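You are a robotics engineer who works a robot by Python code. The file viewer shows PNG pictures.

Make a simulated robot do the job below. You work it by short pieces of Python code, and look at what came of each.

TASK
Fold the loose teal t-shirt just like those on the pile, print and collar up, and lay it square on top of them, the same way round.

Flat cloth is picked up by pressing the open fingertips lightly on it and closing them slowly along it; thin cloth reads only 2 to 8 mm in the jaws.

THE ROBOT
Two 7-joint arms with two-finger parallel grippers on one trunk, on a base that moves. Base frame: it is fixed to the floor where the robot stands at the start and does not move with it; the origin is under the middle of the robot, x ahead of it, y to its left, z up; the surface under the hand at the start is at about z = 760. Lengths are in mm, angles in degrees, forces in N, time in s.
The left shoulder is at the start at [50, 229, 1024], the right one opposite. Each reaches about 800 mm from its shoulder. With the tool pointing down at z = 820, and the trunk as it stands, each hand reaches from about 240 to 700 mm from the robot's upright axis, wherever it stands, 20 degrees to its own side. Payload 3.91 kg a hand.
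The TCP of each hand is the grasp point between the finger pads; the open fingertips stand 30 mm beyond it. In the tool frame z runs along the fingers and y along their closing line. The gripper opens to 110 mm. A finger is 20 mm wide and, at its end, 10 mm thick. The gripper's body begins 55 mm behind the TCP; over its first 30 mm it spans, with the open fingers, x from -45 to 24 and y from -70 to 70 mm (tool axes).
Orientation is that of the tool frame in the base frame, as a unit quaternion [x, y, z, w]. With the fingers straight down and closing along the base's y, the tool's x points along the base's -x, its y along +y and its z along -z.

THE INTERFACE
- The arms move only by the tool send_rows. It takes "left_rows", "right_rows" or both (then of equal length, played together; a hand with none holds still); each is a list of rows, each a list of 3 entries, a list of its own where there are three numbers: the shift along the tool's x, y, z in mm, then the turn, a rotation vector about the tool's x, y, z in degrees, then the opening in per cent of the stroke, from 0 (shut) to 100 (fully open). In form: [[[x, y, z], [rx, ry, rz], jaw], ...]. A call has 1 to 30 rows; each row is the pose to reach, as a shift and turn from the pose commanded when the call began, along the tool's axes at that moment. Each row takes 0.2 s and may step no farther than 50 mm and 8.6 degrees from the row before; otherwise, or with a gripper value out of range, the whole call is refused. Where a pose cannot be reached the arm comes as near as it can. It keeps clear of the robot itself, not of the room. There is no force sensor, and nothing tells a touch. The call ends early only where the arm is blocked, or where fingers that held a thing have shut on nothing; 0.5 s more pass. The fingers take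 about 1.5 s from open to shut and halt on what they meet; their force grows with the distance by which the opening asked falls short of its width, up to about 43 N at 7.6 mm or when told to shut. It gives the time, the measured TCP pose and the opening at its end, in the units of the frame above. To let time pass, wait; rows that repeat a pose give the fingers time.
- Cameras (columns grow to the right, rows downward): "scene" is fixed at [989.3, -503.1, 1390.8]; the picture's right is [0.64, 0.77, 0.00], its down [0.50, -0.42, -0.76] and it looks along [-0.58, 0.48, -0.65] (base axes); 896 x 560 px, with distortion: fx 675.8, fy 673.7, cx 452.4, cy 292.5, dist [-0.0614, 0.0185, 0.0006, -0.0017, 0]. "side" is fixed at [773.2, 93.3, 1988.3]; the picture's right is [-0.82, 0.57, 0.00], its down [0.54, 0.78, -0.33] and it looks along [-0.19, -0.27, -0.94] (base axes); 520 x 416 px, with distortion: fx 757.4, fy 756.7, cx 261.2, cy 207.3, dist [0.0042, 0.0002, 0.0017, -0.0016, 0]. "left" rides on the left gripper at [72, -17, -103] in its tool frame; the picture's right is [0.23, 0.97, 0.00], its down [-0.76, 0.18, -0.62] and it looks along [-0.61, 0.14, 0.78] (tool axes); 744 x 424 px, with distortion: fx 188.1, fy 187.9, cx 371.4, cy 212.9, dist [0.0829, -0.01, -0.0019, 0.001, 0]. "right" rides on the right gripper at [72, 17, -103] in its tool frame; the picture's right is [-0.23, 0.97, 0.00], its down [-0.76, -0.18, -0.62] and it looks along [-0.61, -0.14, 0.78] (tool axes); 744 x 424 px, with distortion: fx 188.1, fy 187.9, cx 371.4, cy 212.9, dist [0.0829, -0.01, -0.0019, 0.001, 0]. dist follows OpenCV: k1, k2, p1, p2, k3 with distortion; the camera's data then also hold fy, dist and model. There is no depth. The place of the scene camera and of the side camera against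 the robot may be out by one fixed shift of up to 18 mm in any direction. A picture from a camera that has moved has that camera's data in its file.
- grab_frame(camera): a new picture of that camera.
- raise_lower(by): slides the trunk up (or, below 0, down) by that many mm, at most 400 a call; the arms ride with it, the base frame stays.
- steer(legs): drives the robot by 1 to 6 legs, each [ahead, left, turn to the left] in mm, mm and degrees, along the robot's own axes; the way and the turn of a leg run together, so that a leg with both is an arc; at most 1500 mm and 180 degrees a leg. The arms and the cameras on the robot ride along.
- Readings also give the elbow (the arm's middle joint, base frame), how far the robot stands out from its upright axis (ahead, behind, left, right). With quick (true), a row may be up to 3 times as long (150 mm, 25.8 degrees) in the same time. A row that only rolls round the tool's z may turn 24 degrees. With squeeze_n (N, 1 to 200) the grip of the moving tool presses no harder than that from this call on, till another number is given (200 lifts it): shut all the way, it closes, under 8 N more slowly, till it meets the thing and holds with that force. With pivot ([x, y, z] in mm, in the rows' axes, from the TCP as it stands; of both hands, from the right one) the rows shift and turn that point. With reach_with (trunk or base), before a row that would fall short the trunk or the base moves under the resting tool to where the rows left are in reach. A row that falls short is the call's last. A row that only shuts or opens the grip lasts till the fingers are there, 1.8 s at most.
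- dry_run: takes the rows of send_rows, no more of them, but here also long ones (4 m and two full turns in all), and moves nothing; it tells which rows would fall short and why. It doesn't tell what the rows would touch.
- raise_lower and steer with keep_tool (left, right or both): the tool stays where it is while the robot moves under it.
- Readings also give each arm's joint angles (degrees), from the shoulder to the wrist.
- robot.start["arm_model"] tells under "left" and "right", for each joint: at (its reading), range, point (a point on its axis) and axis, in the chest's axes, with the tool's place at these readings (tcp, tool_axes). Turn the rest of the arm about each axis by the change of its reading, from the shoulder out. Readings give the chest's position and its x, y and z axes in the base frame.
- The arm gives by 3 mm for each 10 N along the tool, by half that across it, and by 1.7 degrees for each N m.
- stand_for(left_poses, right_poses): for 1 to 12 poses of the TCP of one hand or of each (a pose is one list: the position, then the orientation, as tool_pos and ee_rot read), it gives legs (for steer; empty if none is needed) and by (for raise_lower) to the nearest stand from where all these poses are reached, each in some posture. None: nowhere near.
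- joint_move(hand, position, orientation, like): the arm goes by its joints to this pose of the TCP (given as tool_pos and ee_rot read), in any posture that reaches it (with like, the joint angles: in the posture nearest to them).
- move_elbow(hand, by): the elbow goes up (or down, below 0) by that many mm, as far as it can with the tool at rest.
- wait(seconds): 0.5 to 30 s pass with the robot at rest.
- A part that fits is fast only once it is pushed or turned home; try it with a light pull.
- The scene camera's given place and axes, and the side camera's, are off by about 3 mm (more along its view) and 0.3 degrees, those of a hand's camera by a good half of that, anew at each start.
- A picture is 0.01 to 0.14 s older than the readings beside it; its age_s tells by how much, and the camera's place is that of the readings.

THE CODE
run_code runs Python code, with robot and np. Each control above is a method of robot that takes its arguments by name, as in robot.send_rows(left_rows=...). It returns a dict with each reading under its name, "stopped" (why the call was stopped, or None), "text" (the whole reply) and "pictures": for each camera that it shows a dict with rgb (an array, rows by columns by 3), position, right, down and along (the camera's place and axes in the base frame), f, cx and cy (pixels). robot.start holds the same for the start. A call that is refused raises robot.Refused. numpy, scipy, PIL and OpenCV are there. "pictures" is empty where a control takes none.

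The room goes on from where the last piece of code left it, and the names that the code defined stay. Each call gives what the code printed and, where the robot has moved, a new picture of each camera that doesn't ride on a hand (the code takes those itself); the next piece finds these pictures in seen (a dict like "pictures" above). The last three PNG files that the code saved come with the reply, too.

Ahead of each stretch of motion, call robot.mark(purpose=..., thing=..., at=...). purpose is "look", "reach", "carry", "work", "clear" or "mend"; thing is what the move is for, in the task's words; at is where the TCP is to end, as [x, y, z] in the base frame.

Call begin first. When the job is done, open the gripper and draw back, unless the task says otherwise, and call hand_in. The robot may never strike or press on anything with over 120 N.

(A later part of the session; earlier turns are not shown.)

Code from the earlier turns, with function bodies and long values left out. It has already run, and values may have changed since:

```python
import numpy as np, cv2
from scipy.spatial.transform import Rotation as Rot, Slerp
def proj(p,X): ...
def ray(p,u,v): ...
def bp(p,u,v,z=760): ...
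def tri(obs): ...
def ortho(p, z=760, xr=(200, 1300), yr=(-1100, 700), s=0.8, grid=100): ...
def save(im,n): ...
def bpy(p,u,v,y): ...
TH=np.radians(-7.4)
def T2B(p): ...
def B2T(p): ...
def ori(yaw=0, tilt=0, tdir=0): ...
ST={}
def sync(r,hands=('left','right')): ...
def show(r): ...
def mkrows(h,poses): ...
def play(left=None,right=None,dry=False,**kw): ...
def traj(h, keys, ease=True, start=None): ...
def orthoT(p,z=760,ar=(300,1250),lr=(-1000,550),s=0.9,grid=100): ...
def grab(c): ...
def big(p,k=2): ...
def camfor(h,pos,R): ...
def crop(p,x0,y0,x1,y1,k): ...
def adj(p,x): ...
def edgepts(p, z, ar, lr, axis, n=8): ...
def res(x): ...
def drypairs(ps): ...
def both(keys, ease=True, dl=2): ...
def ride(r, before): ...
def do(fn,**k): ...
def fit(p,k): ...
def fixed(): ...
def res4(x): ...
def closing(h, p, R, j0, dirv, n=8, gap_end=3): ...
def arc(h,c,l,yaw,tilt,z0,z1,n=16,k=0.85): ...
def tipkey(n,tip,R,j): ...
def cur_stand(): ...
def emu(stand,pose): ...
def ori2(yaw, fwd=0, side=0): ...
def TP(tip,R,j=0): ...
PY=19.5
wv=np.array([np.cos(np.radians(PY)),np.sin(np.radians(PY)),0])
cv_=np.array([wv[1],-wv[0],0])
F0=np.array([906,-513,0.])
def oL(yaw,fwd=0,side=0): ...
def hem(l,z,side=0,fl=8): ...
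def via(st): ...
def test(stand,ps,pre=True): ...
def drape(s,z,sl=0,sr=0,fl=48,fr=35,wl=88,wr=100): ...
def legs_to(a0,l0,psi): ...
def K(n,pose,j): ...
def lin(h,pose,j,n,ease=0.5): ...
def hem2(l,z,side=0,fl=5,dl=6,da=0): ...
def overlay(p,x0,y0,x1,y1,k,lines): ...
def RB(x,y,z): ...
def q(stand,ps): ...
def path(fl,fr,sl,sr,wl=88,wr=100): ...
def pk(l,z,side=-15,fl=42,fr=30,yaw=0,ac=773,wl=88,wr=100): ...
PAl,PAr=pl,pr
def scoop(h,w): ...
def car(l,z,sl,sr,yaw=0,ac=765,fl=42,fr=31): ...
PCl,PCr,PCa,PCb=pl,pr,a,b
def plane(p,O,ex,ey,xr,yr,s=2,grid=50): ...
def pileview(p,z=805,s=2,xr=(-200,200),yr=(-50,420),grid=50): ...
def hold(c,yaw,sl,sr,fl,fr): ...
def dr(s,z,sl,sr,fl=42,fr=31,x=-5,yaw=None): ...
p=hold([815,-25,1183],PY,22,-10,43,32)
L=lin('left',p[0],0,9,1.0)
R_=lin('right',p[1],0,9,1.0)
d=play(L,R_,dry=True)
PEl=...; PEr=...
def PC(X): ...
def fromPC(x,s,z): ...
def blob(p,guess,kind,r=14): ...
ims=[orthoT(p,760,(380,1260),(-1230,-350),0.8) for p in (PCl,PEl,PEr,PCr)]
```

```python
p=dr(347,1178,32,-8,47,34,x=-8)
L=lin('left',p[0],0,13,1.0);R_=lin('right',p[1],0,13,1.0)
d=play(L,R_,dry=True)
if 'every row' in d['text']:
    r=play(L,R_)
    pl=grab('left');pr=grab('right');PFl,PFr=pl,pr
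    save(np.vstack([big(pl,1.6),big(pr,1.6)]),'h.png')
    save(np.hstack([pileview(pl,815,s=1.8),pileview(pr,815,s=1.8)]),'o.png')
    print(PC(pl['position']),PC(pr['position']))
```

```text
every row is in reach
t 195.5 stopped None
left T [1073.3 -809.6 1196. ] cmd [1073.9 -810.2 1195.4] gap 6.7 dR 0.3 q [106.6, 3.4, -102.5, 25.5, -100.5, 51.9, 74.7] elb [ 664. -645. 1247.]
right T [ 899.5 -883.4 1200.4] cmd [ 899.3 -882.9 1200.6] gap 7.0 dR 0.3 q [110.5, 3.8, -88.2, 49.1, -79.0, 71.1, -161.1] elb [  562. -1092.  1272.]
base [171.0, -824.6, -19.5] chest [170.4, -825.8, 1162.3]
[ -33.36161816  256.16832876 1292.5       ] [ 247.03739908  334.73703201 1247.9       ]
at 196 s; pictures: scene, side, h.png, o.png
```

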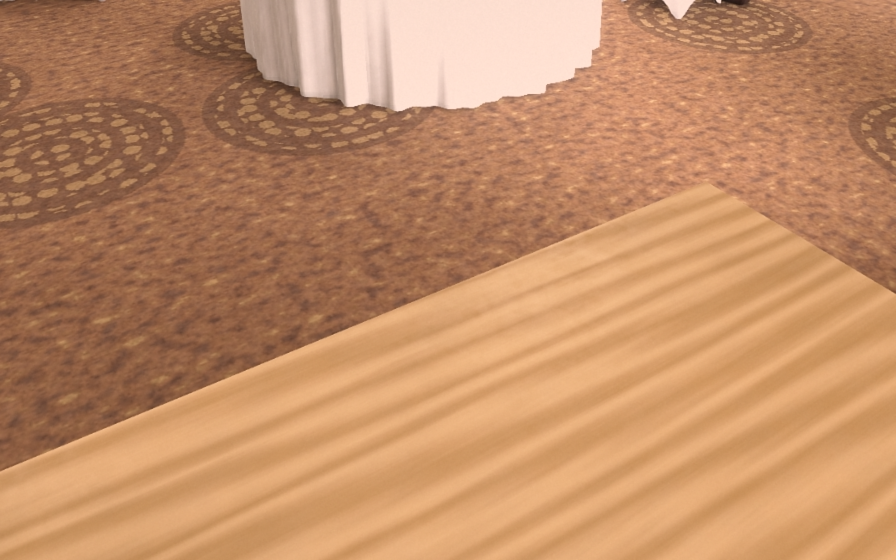

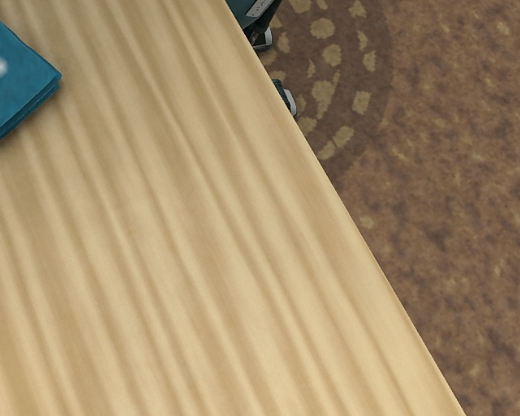

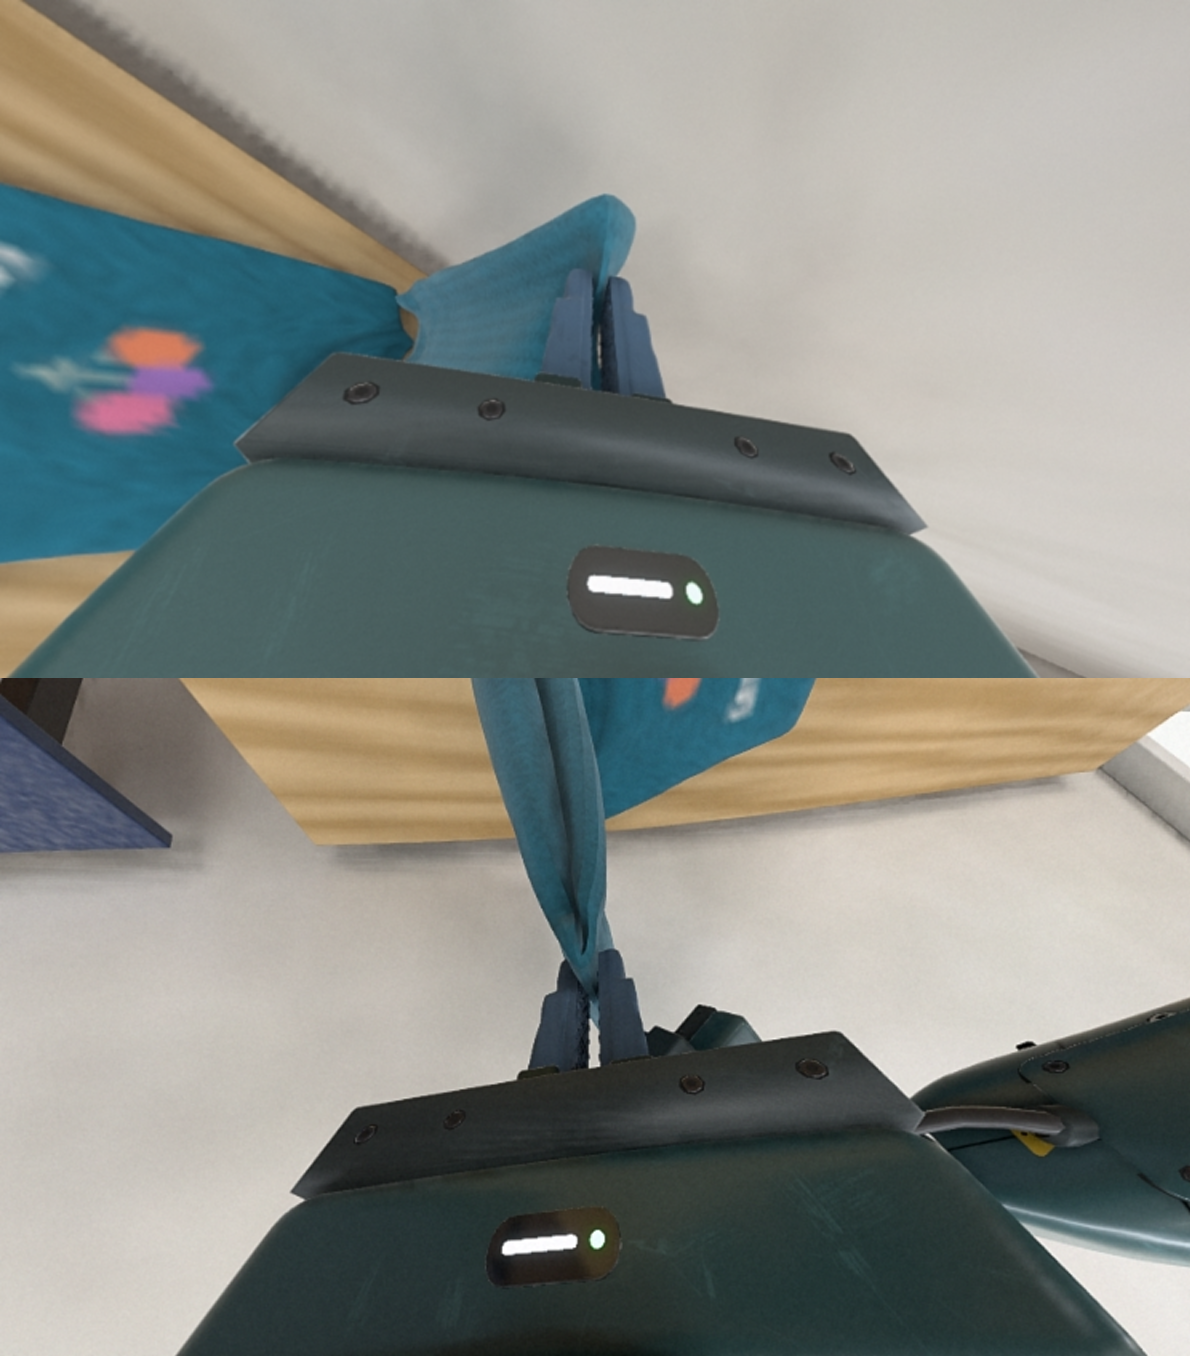

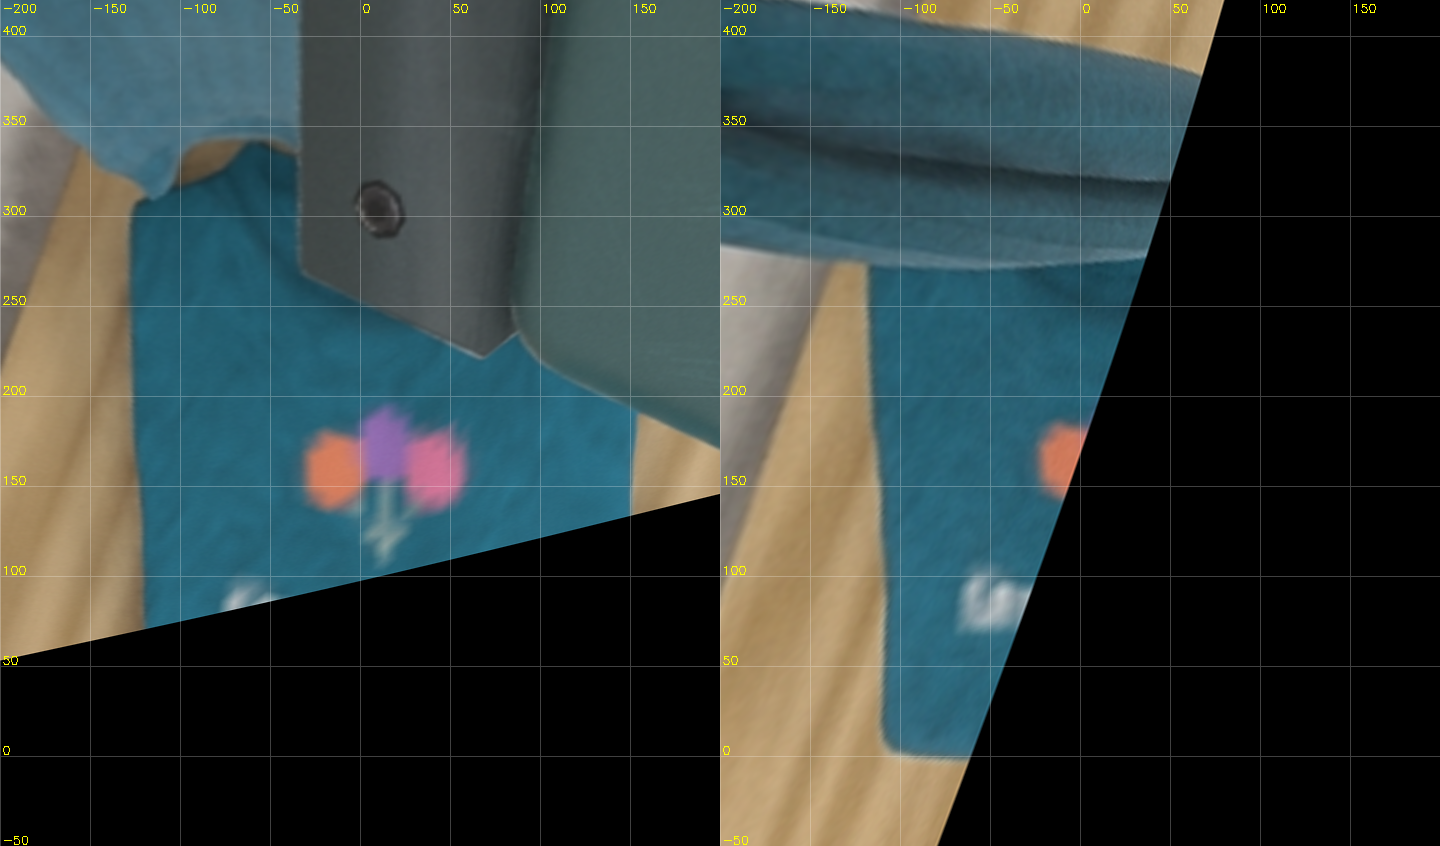

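```python
ks=[(3,dr(346,1157,32,-8,47,34,x=-9)),(6,dr(326,1138,32,-8,46.5,34,x=-10)),(8,dr(305,1121,32,-8,46,33.5,x=-10)),(13,dr(232,1056,31,-6,44,32,x=-10)),(19,dr(152,982,30,-4,42,31,x=-10))]
L=traj('left',[K(n,p[0],0) for n,p in ks]);R_=traj('right',[K(n,p[1],0) for n,p in ks])
d=play(L,R_,dry=True)
for l0 in (-560,-590):
    print(l0,q((275,l0,-11.7,140),[ks[-1][1],dr(80,910,32,15,x=-10),dr(10,830,34,32,x=-10),dr(-30,835,34,32,x=-10)]))
if 'every row' in d['text']:
    r=play(L,R_)
    pl=grab('left');pr=grab('right');PGl,PGr=pl,pr
    save(np.vstack([big(pl,1.6),big(pr,1.6)]),'h.png')
    save(np.hstack([pileview(pl,815,s=1.8),pileview(pr,815,s=1.8)]),'o.png')
    print(PC(pl['position']),PC(pr['position']))
```

```text
left max step 23.7 0.5
right max step 23.9 0.6
every row is in reach
-560 every row is in reach
-590 every row is in reach
t 202.9 stopped None
left T [1008.1 -625.9 1001.9] cmd [1008.6 -626.1 1001.3] gap 6.7 dR 0.1 q [102.2, 45.7, -117.1, 79.2, -120.6, 36.5, 99.4] elb [ 635. -424. 1203.]
right T [ 833.  -697.9 1005.6] cmd [ 833.  -697.7 1005.7] gap 7.0 dR 0.5 q [99.9, -15.4, -103.8, 59.6, -94.2, 56.1, -129.3] elb [ 583. -991. 1209.]
base [171.0, -824.6, -19.5] chest [170.4, -825.8, 1163.2]
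[ -44.14208304   63.24191384 1102.5       ] [ 245.63622927  134.9930791  1057.8       ]
at 203 s; pictures: scene, side, h.png, o.png
```

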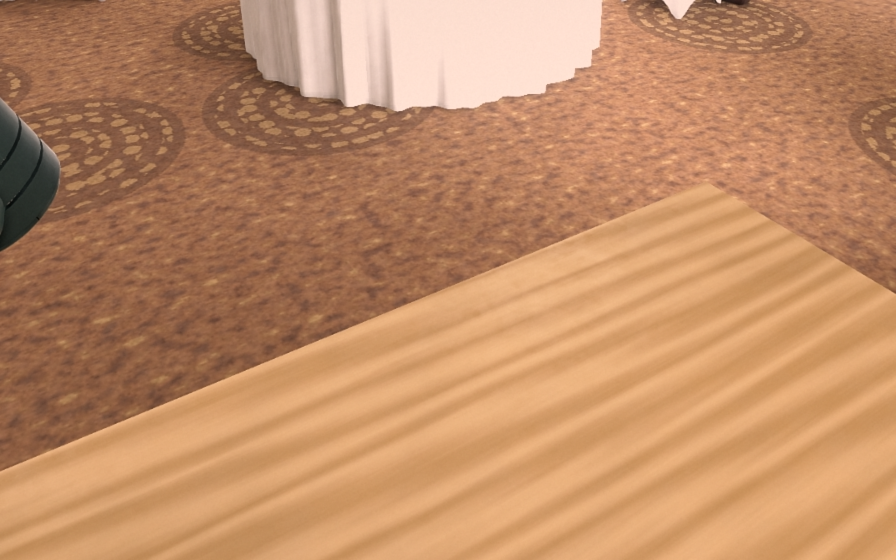

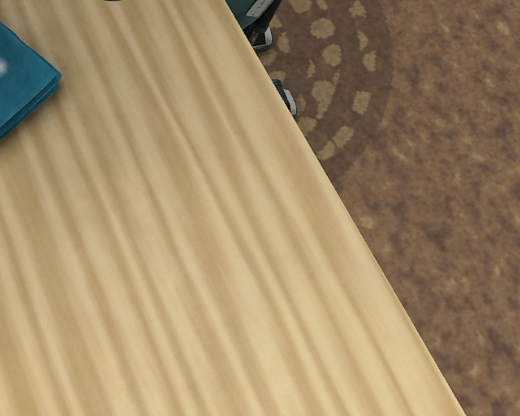

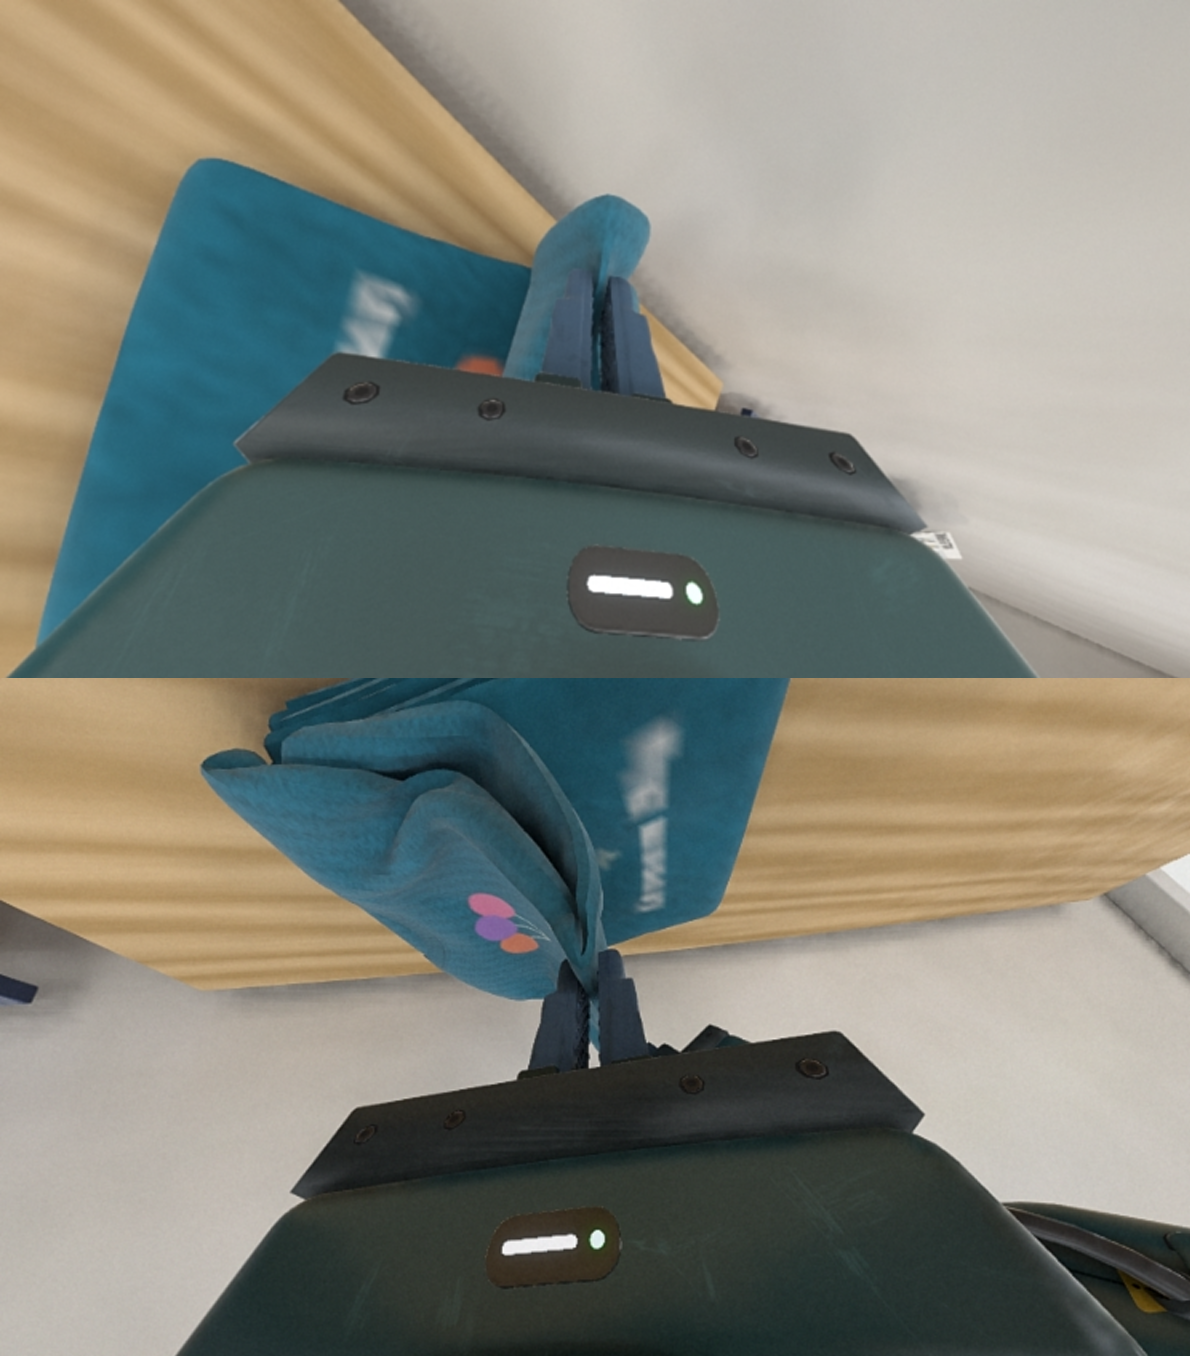

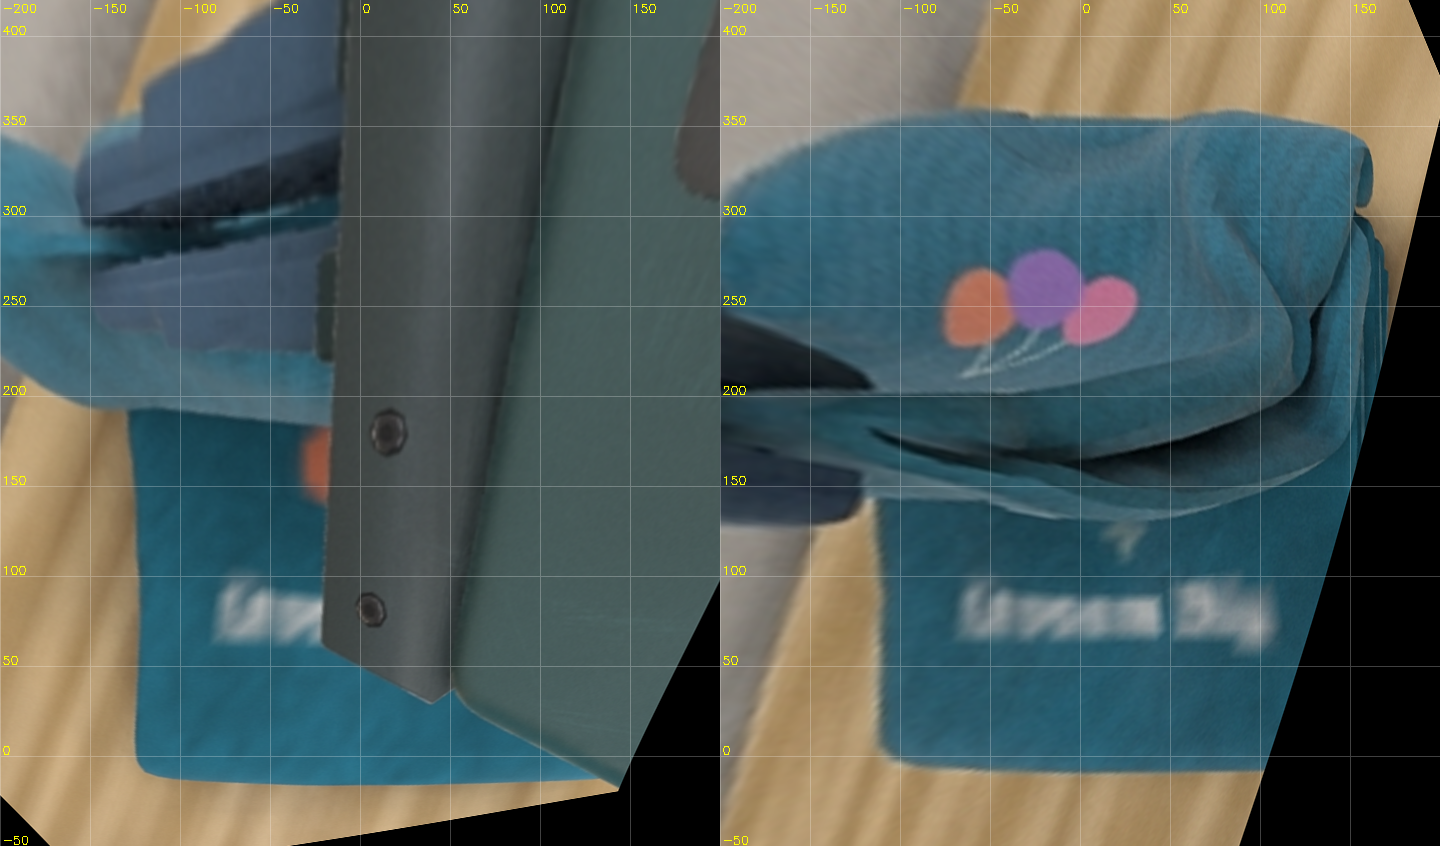

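```python
save(crop(PGr,110,0,400,220,5),'c.png')
```

```text
at 203 s; pictures: c.png
```

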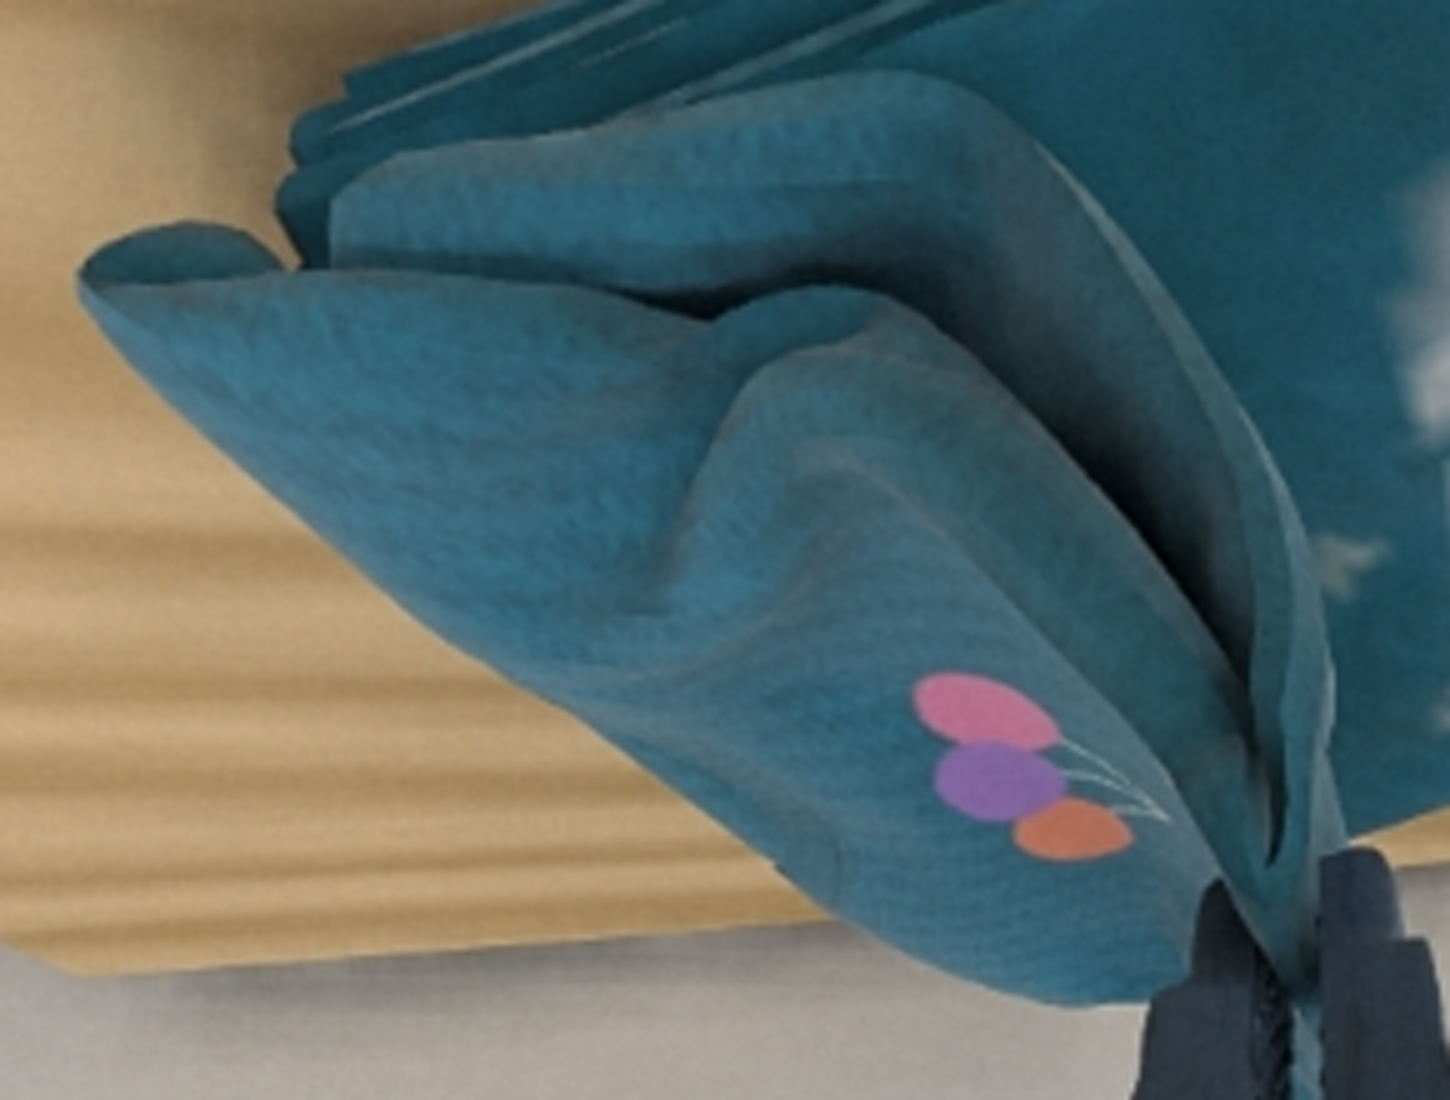

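```python
c,Rc=cur_stand();psi=np.degrees(Rc.as_euler('xyz')[2]-TH)
lg=legs_to(274,-580,psi);print(lg)
r=do(robot.steer,legs=lg,keep_tool='both')
c,Rc=cur_stand();print(B2T(c),np.degrees(Rc.as_euler('xyz')[2]-TH))
def tipPC(h): return PC(np.array(ST[h+'_tool_pos'])+Rot.from_quat(ST[h+'_ee_rot']).apply([0,0,30])).round(1)
print(tipPC('left'),tipPC('right'))
if not r.get('stopped'):
    ks=[(5,dr(100,950,31,8,x=-10)),(11,dr(42,898,32,20,x=-10))]
    L=traj('left',[K(n,p[0],0) for n,p in ks]);R_=traj('right',[K(n,p[1],0) for n,p in ks])
    d=play(L,R_,dry=True)
    if 'every row' in d['text']:
        r=play(L,R_)
pl=grab('left');pr=grab('right');PHl,PHr=pl,pr
save(np.vstack([big(pl,1.6),big(pr,1.6)]),'h.png')
save(np.hstack([pileview(pl,815,s=1.8),pileview(pr,830,s=1.8)]),'o.png')
print(PC(pl['position']),PC(pr['position']))
```

```text
[[-45.5, 212.2, 0.0]]
t 209.6 stopped None
left T [1008.  -622.8 1002.2] cmd [1008.  -622.8 1002.2] gap 6.7 dR 0.0 q [96.8, 13.5, -112.0, 59.4, -121.0, 47.0, 110.1] elb [ 677. -374. 1191.]
right T [ 833.3 -696.4 1005.6] cmd [ 833.3 -696.4 1005.6] gap 7.0 dR 0.0 q [102.4, 19.7, -106.4, 85.5, -93.1, 51.6, -140.3] elb [ 547. -959. 1221.]
base [195.7, -612.8, -19.0] chest [196.1, -612.4, 1162.4]
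[ 273.34113829 -582.04260335 1162.4       ] -11.395499992022083
[-79.6 148.6 982.9] [114.4 146.7 979.9]
left max step 17.1 0.3
right max step 18.1 3.2
every row is in reach
t 212.3 stopped None
left T [ 971.6 -521.9  916.2] cmd [ 971.6 -521.8  916.9] gap 6.7 dR 0.2 q [91.5, 32.2, -116.1, 80.1, -142.0, 41.9, 127.0] elb [ 664. -274. 1159.]
right T [ 793.  -583.4  919.8] cmd [ 792.8 -584.1  920.2] gap 7.0 dR 0.4 q [100.2, -8.2, -118.0, 82.3, -115.0, 64.3, -113.5] elb [ 585. -815. 1206.]
base [195.8, -612.7, -19.0] chest [196.1, -612.3, 1161.0]
[ -44.95562183  -49.79895556 1014.4       ] [244.92487942  -6.19454069 962.7       ]
at 213 s; pictures: scene, side, h.png, o.png
```

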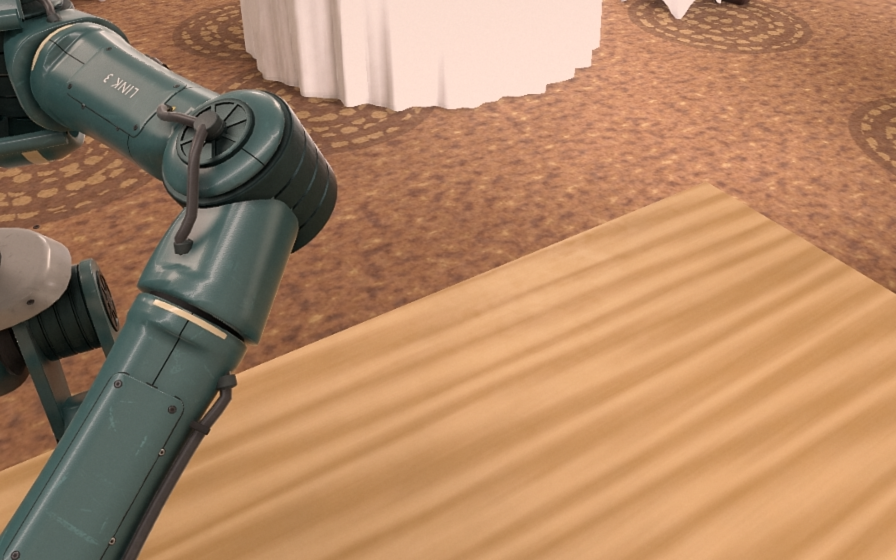

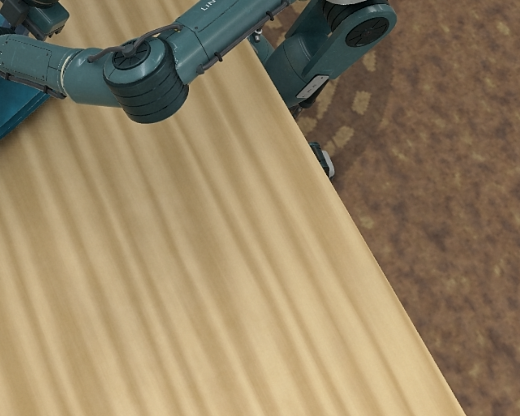

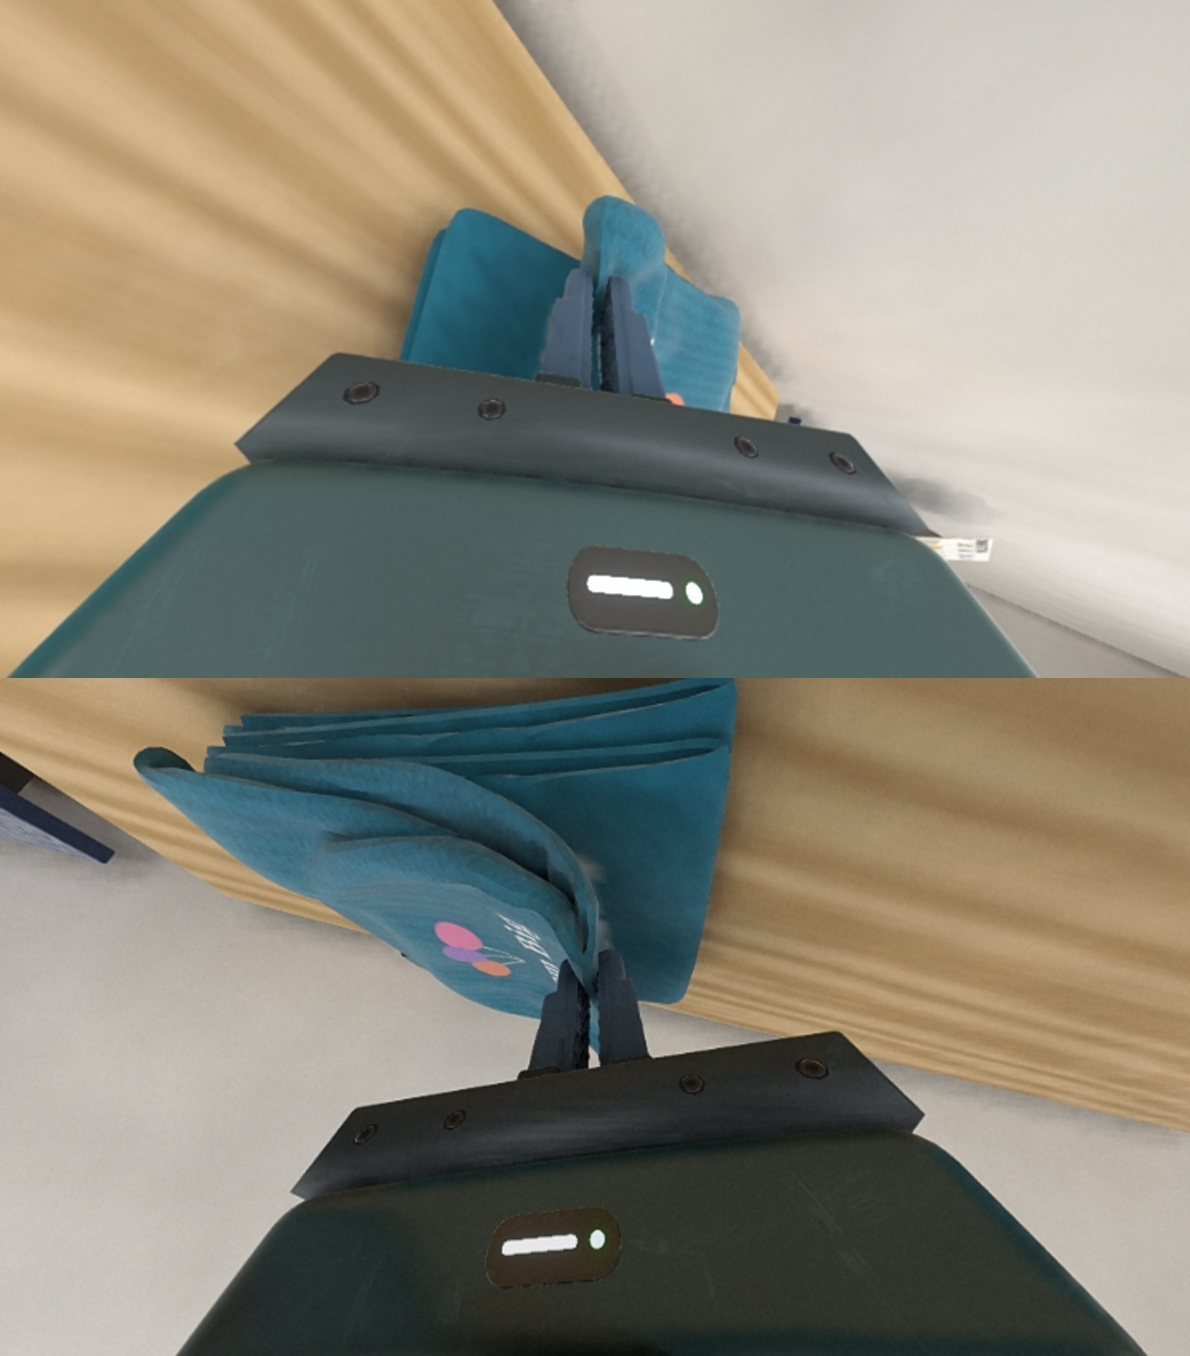

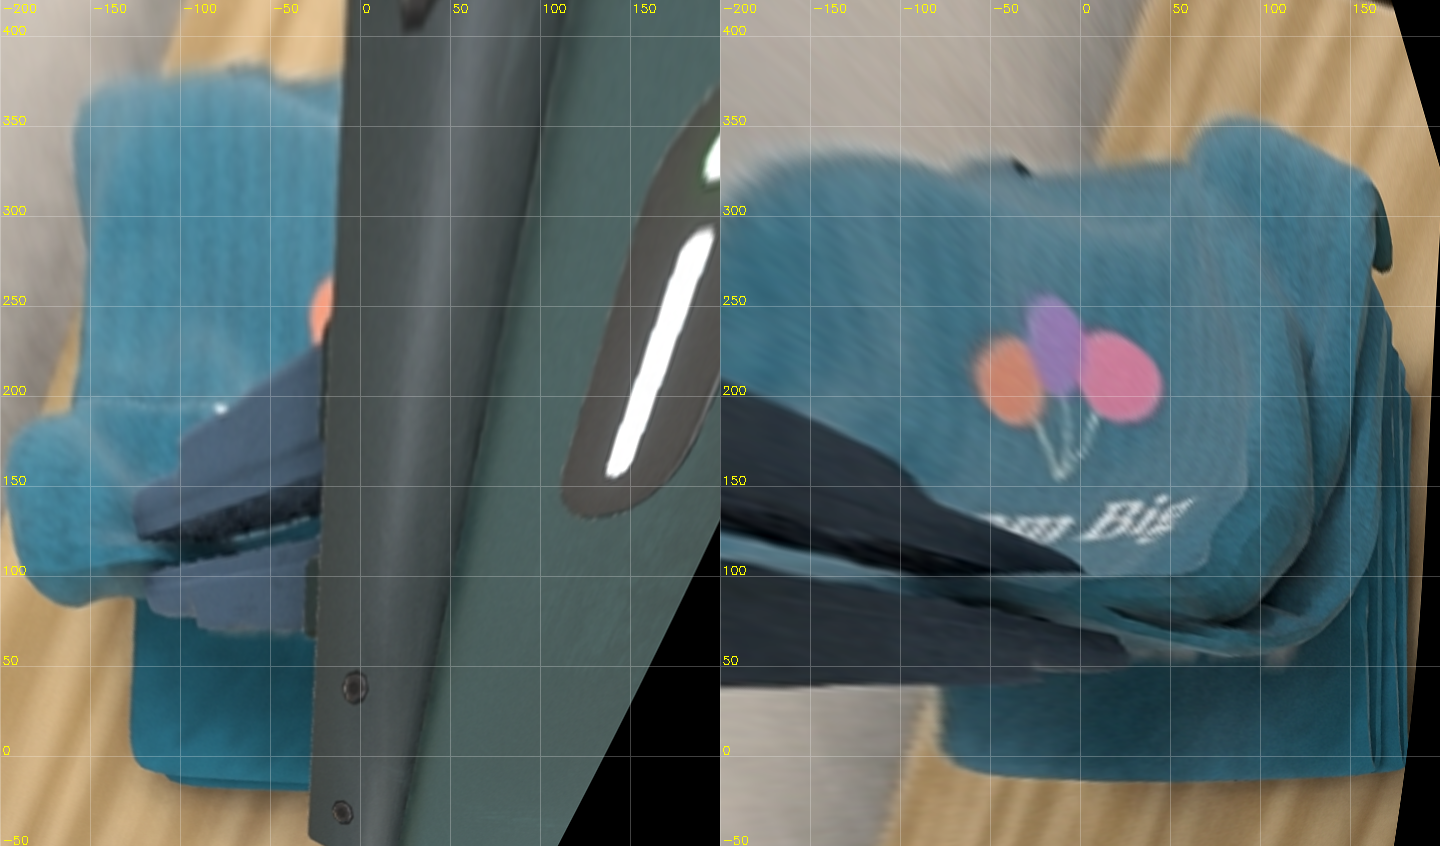

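```python
save(crop(PHr,70,0,400,230,4.5),'c.png')
A=plane(PHr,F0-wv*158,-cv_,[0,0,1],(-400,50),(740,940),3,25)
B=plane(PGr,F0-wv*158,-cv_,[0,0,1],(-400,50),(740,940),3,25)
save(np.vstack([A,B]),'o.png')
save(crop(PHl,330,100,500,270,6),'d.png')
```

```text
at 213 s; pictures: c.png, o.png, d.png
```

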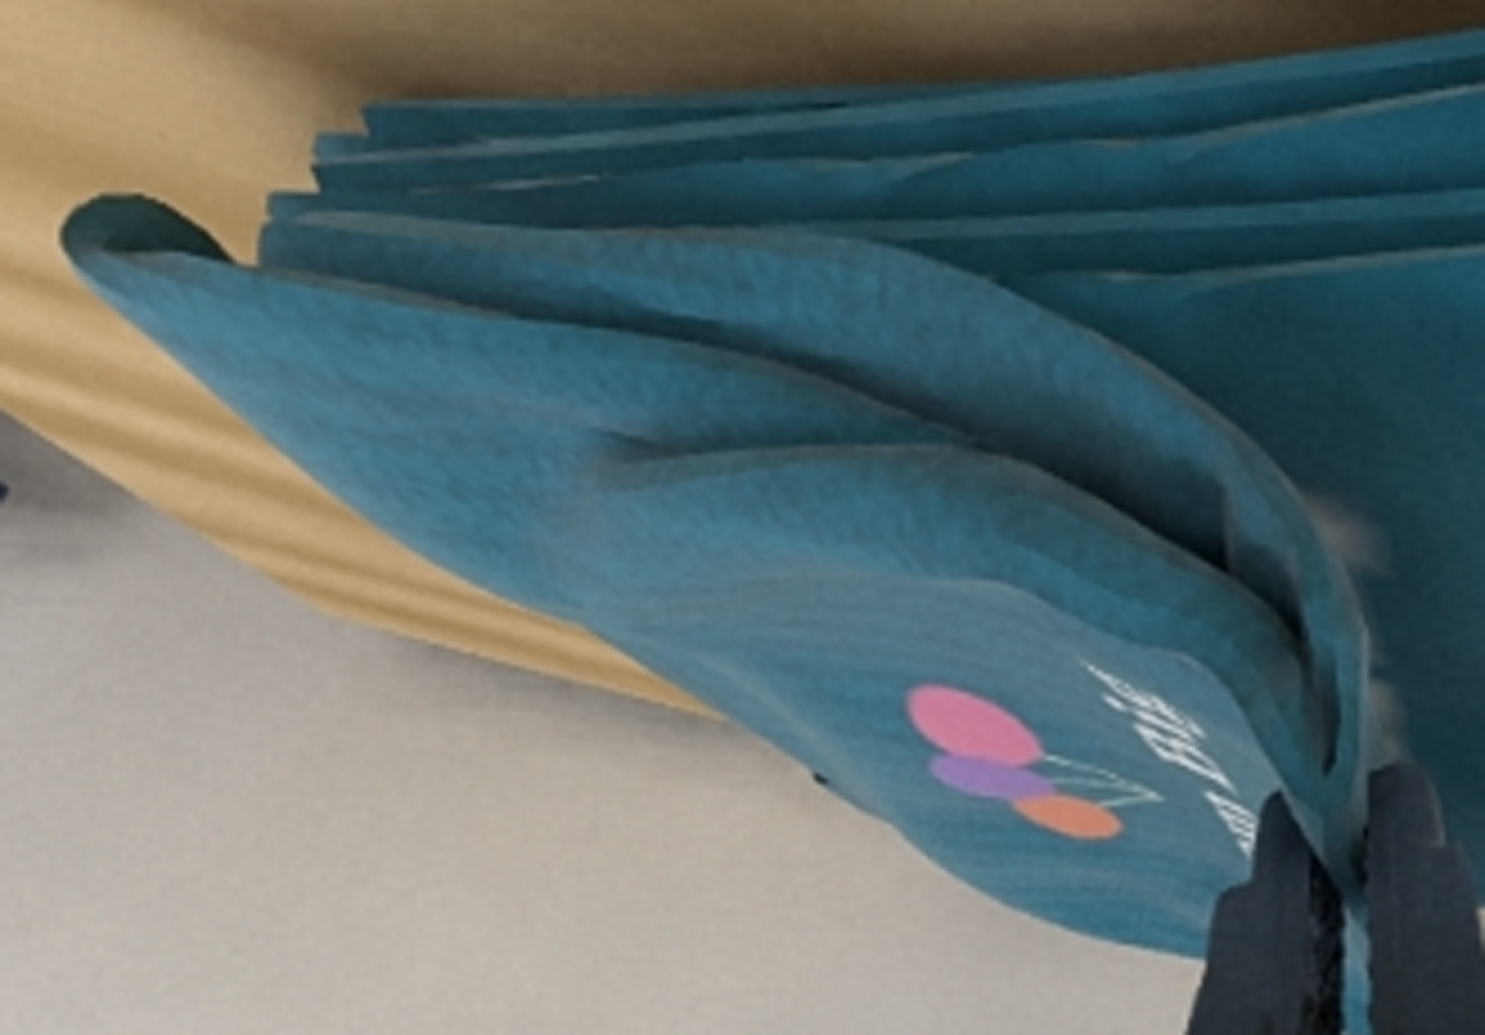

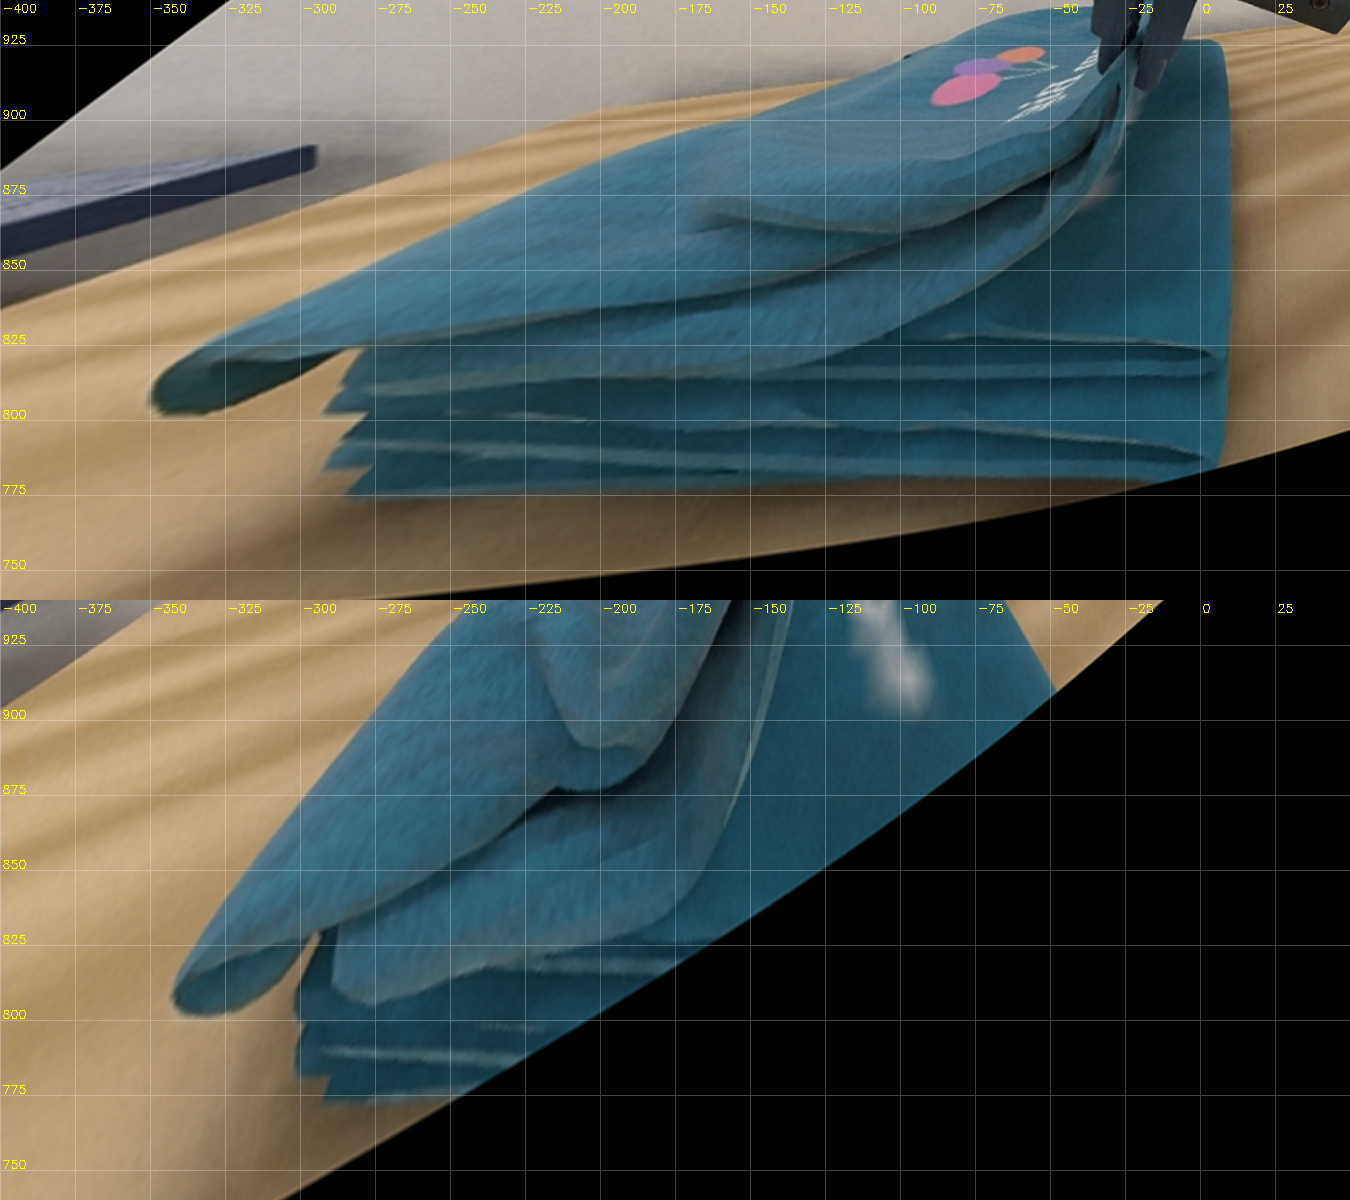

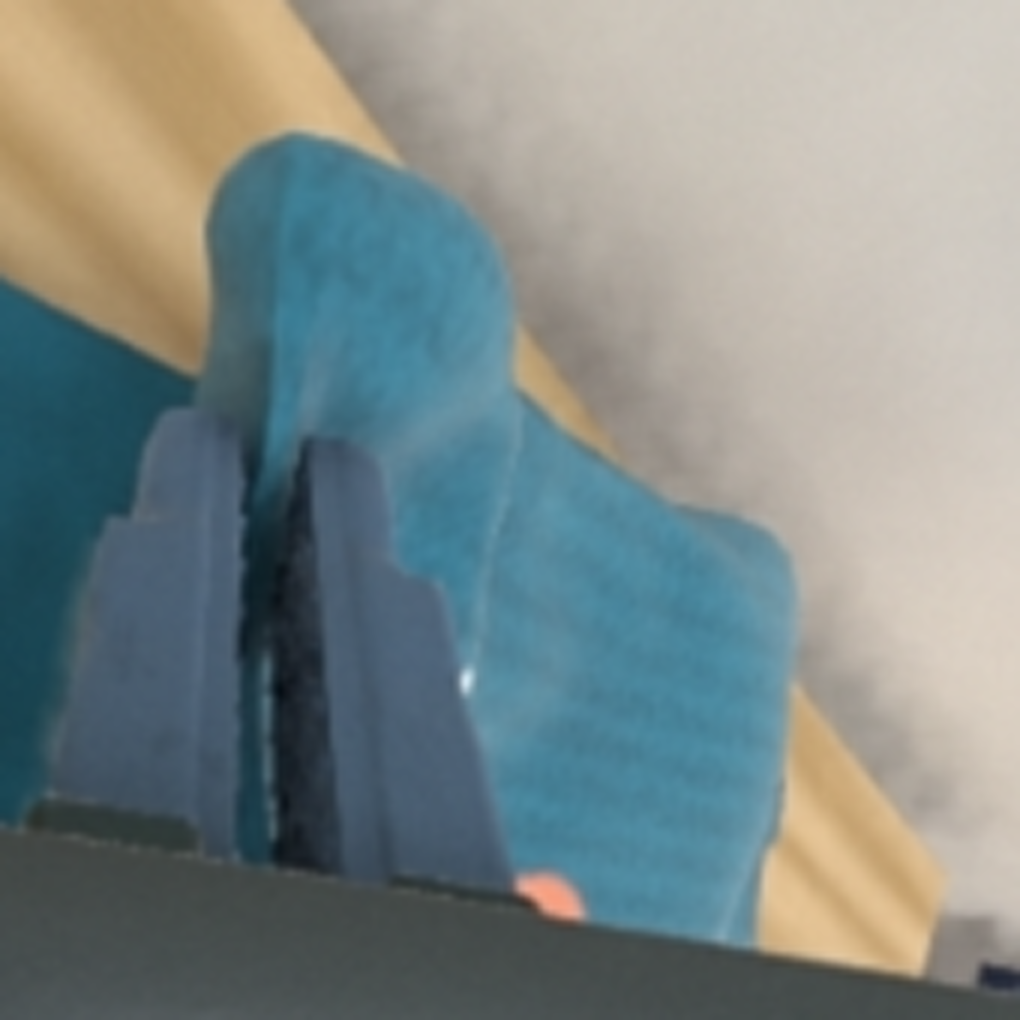

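```python
def dr2(s,z,sl,sr,fl=42,fr=31,x=-10,ds=3):
    l,r_=dr(s,z,sl,sr,fl,fr,x);return l,(r_[0]+T2B(cv_)*ds,r_[1],r_[2])
ks=[(4,dr2(20,865,34,28,ds=2)),(8,dr2(11,836,35,34))]
L=traj('left',[K(n,p[0],0) for n,p in ks]);R_=traj('right',[K(n,p[1],0) for n,p in ks])
d=play(L,R_,dry=True)
if 'every row' in d['text']:
    r=play(L,R_);print(tipPC('left'),tipPC('right'))
    pl=grab('left');pr=grab('right');a,b=fixed();PIl,PIr,PIb=pl,pr,b
    save(np.vstack([big(pl,1.6),big(pr,1.6)]),'h.png')
    save(np.hstack([pileview(pl,830,s=1.8),pileview(pr,830,s=1.8)]),'o.png')
    save(plane(pr,F0-wv*158,-cv_,[0,0,1],(-400,50),(740,940),3,25),'c.png')
    print(PC(pl['position']),PC(pr['position']))
```

```text
left max step 13.4 0.7
right max step 13.8 2.6
every row is in reach
t 215.6 stopped None
left T [ 961.  -492.4  858.8] cmd [ 960.9 -491.6  854.3] gap 7.0 dR 0.5 q [82.9, 36.5, -115.0, 79.9, -157.4, 36.2, 137.8] elb [ 653. -252. 1122.]
right T [ 780.9 -551.4  857. ] cmd [ 781.6 -552.4  855.3] gap 7.0 dR 0.3 q [83.9, -19.1, -117.9, 69.1, -131.2, 78.7, -116.5] elb [ 579. -757. 1122.]
base [195.7, -612.7, -19.0] chest [195.5, -612.1, 1162.2]
[-78.8  11.9 840.7] [115.2   8.9 835.8]
[-44.51206037 -87.3256561  951.4       ] [245.9336249  -49.67191909 889.4       ]
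at 216 s; pictures: scene, side, h.png, o.png, c.png
```

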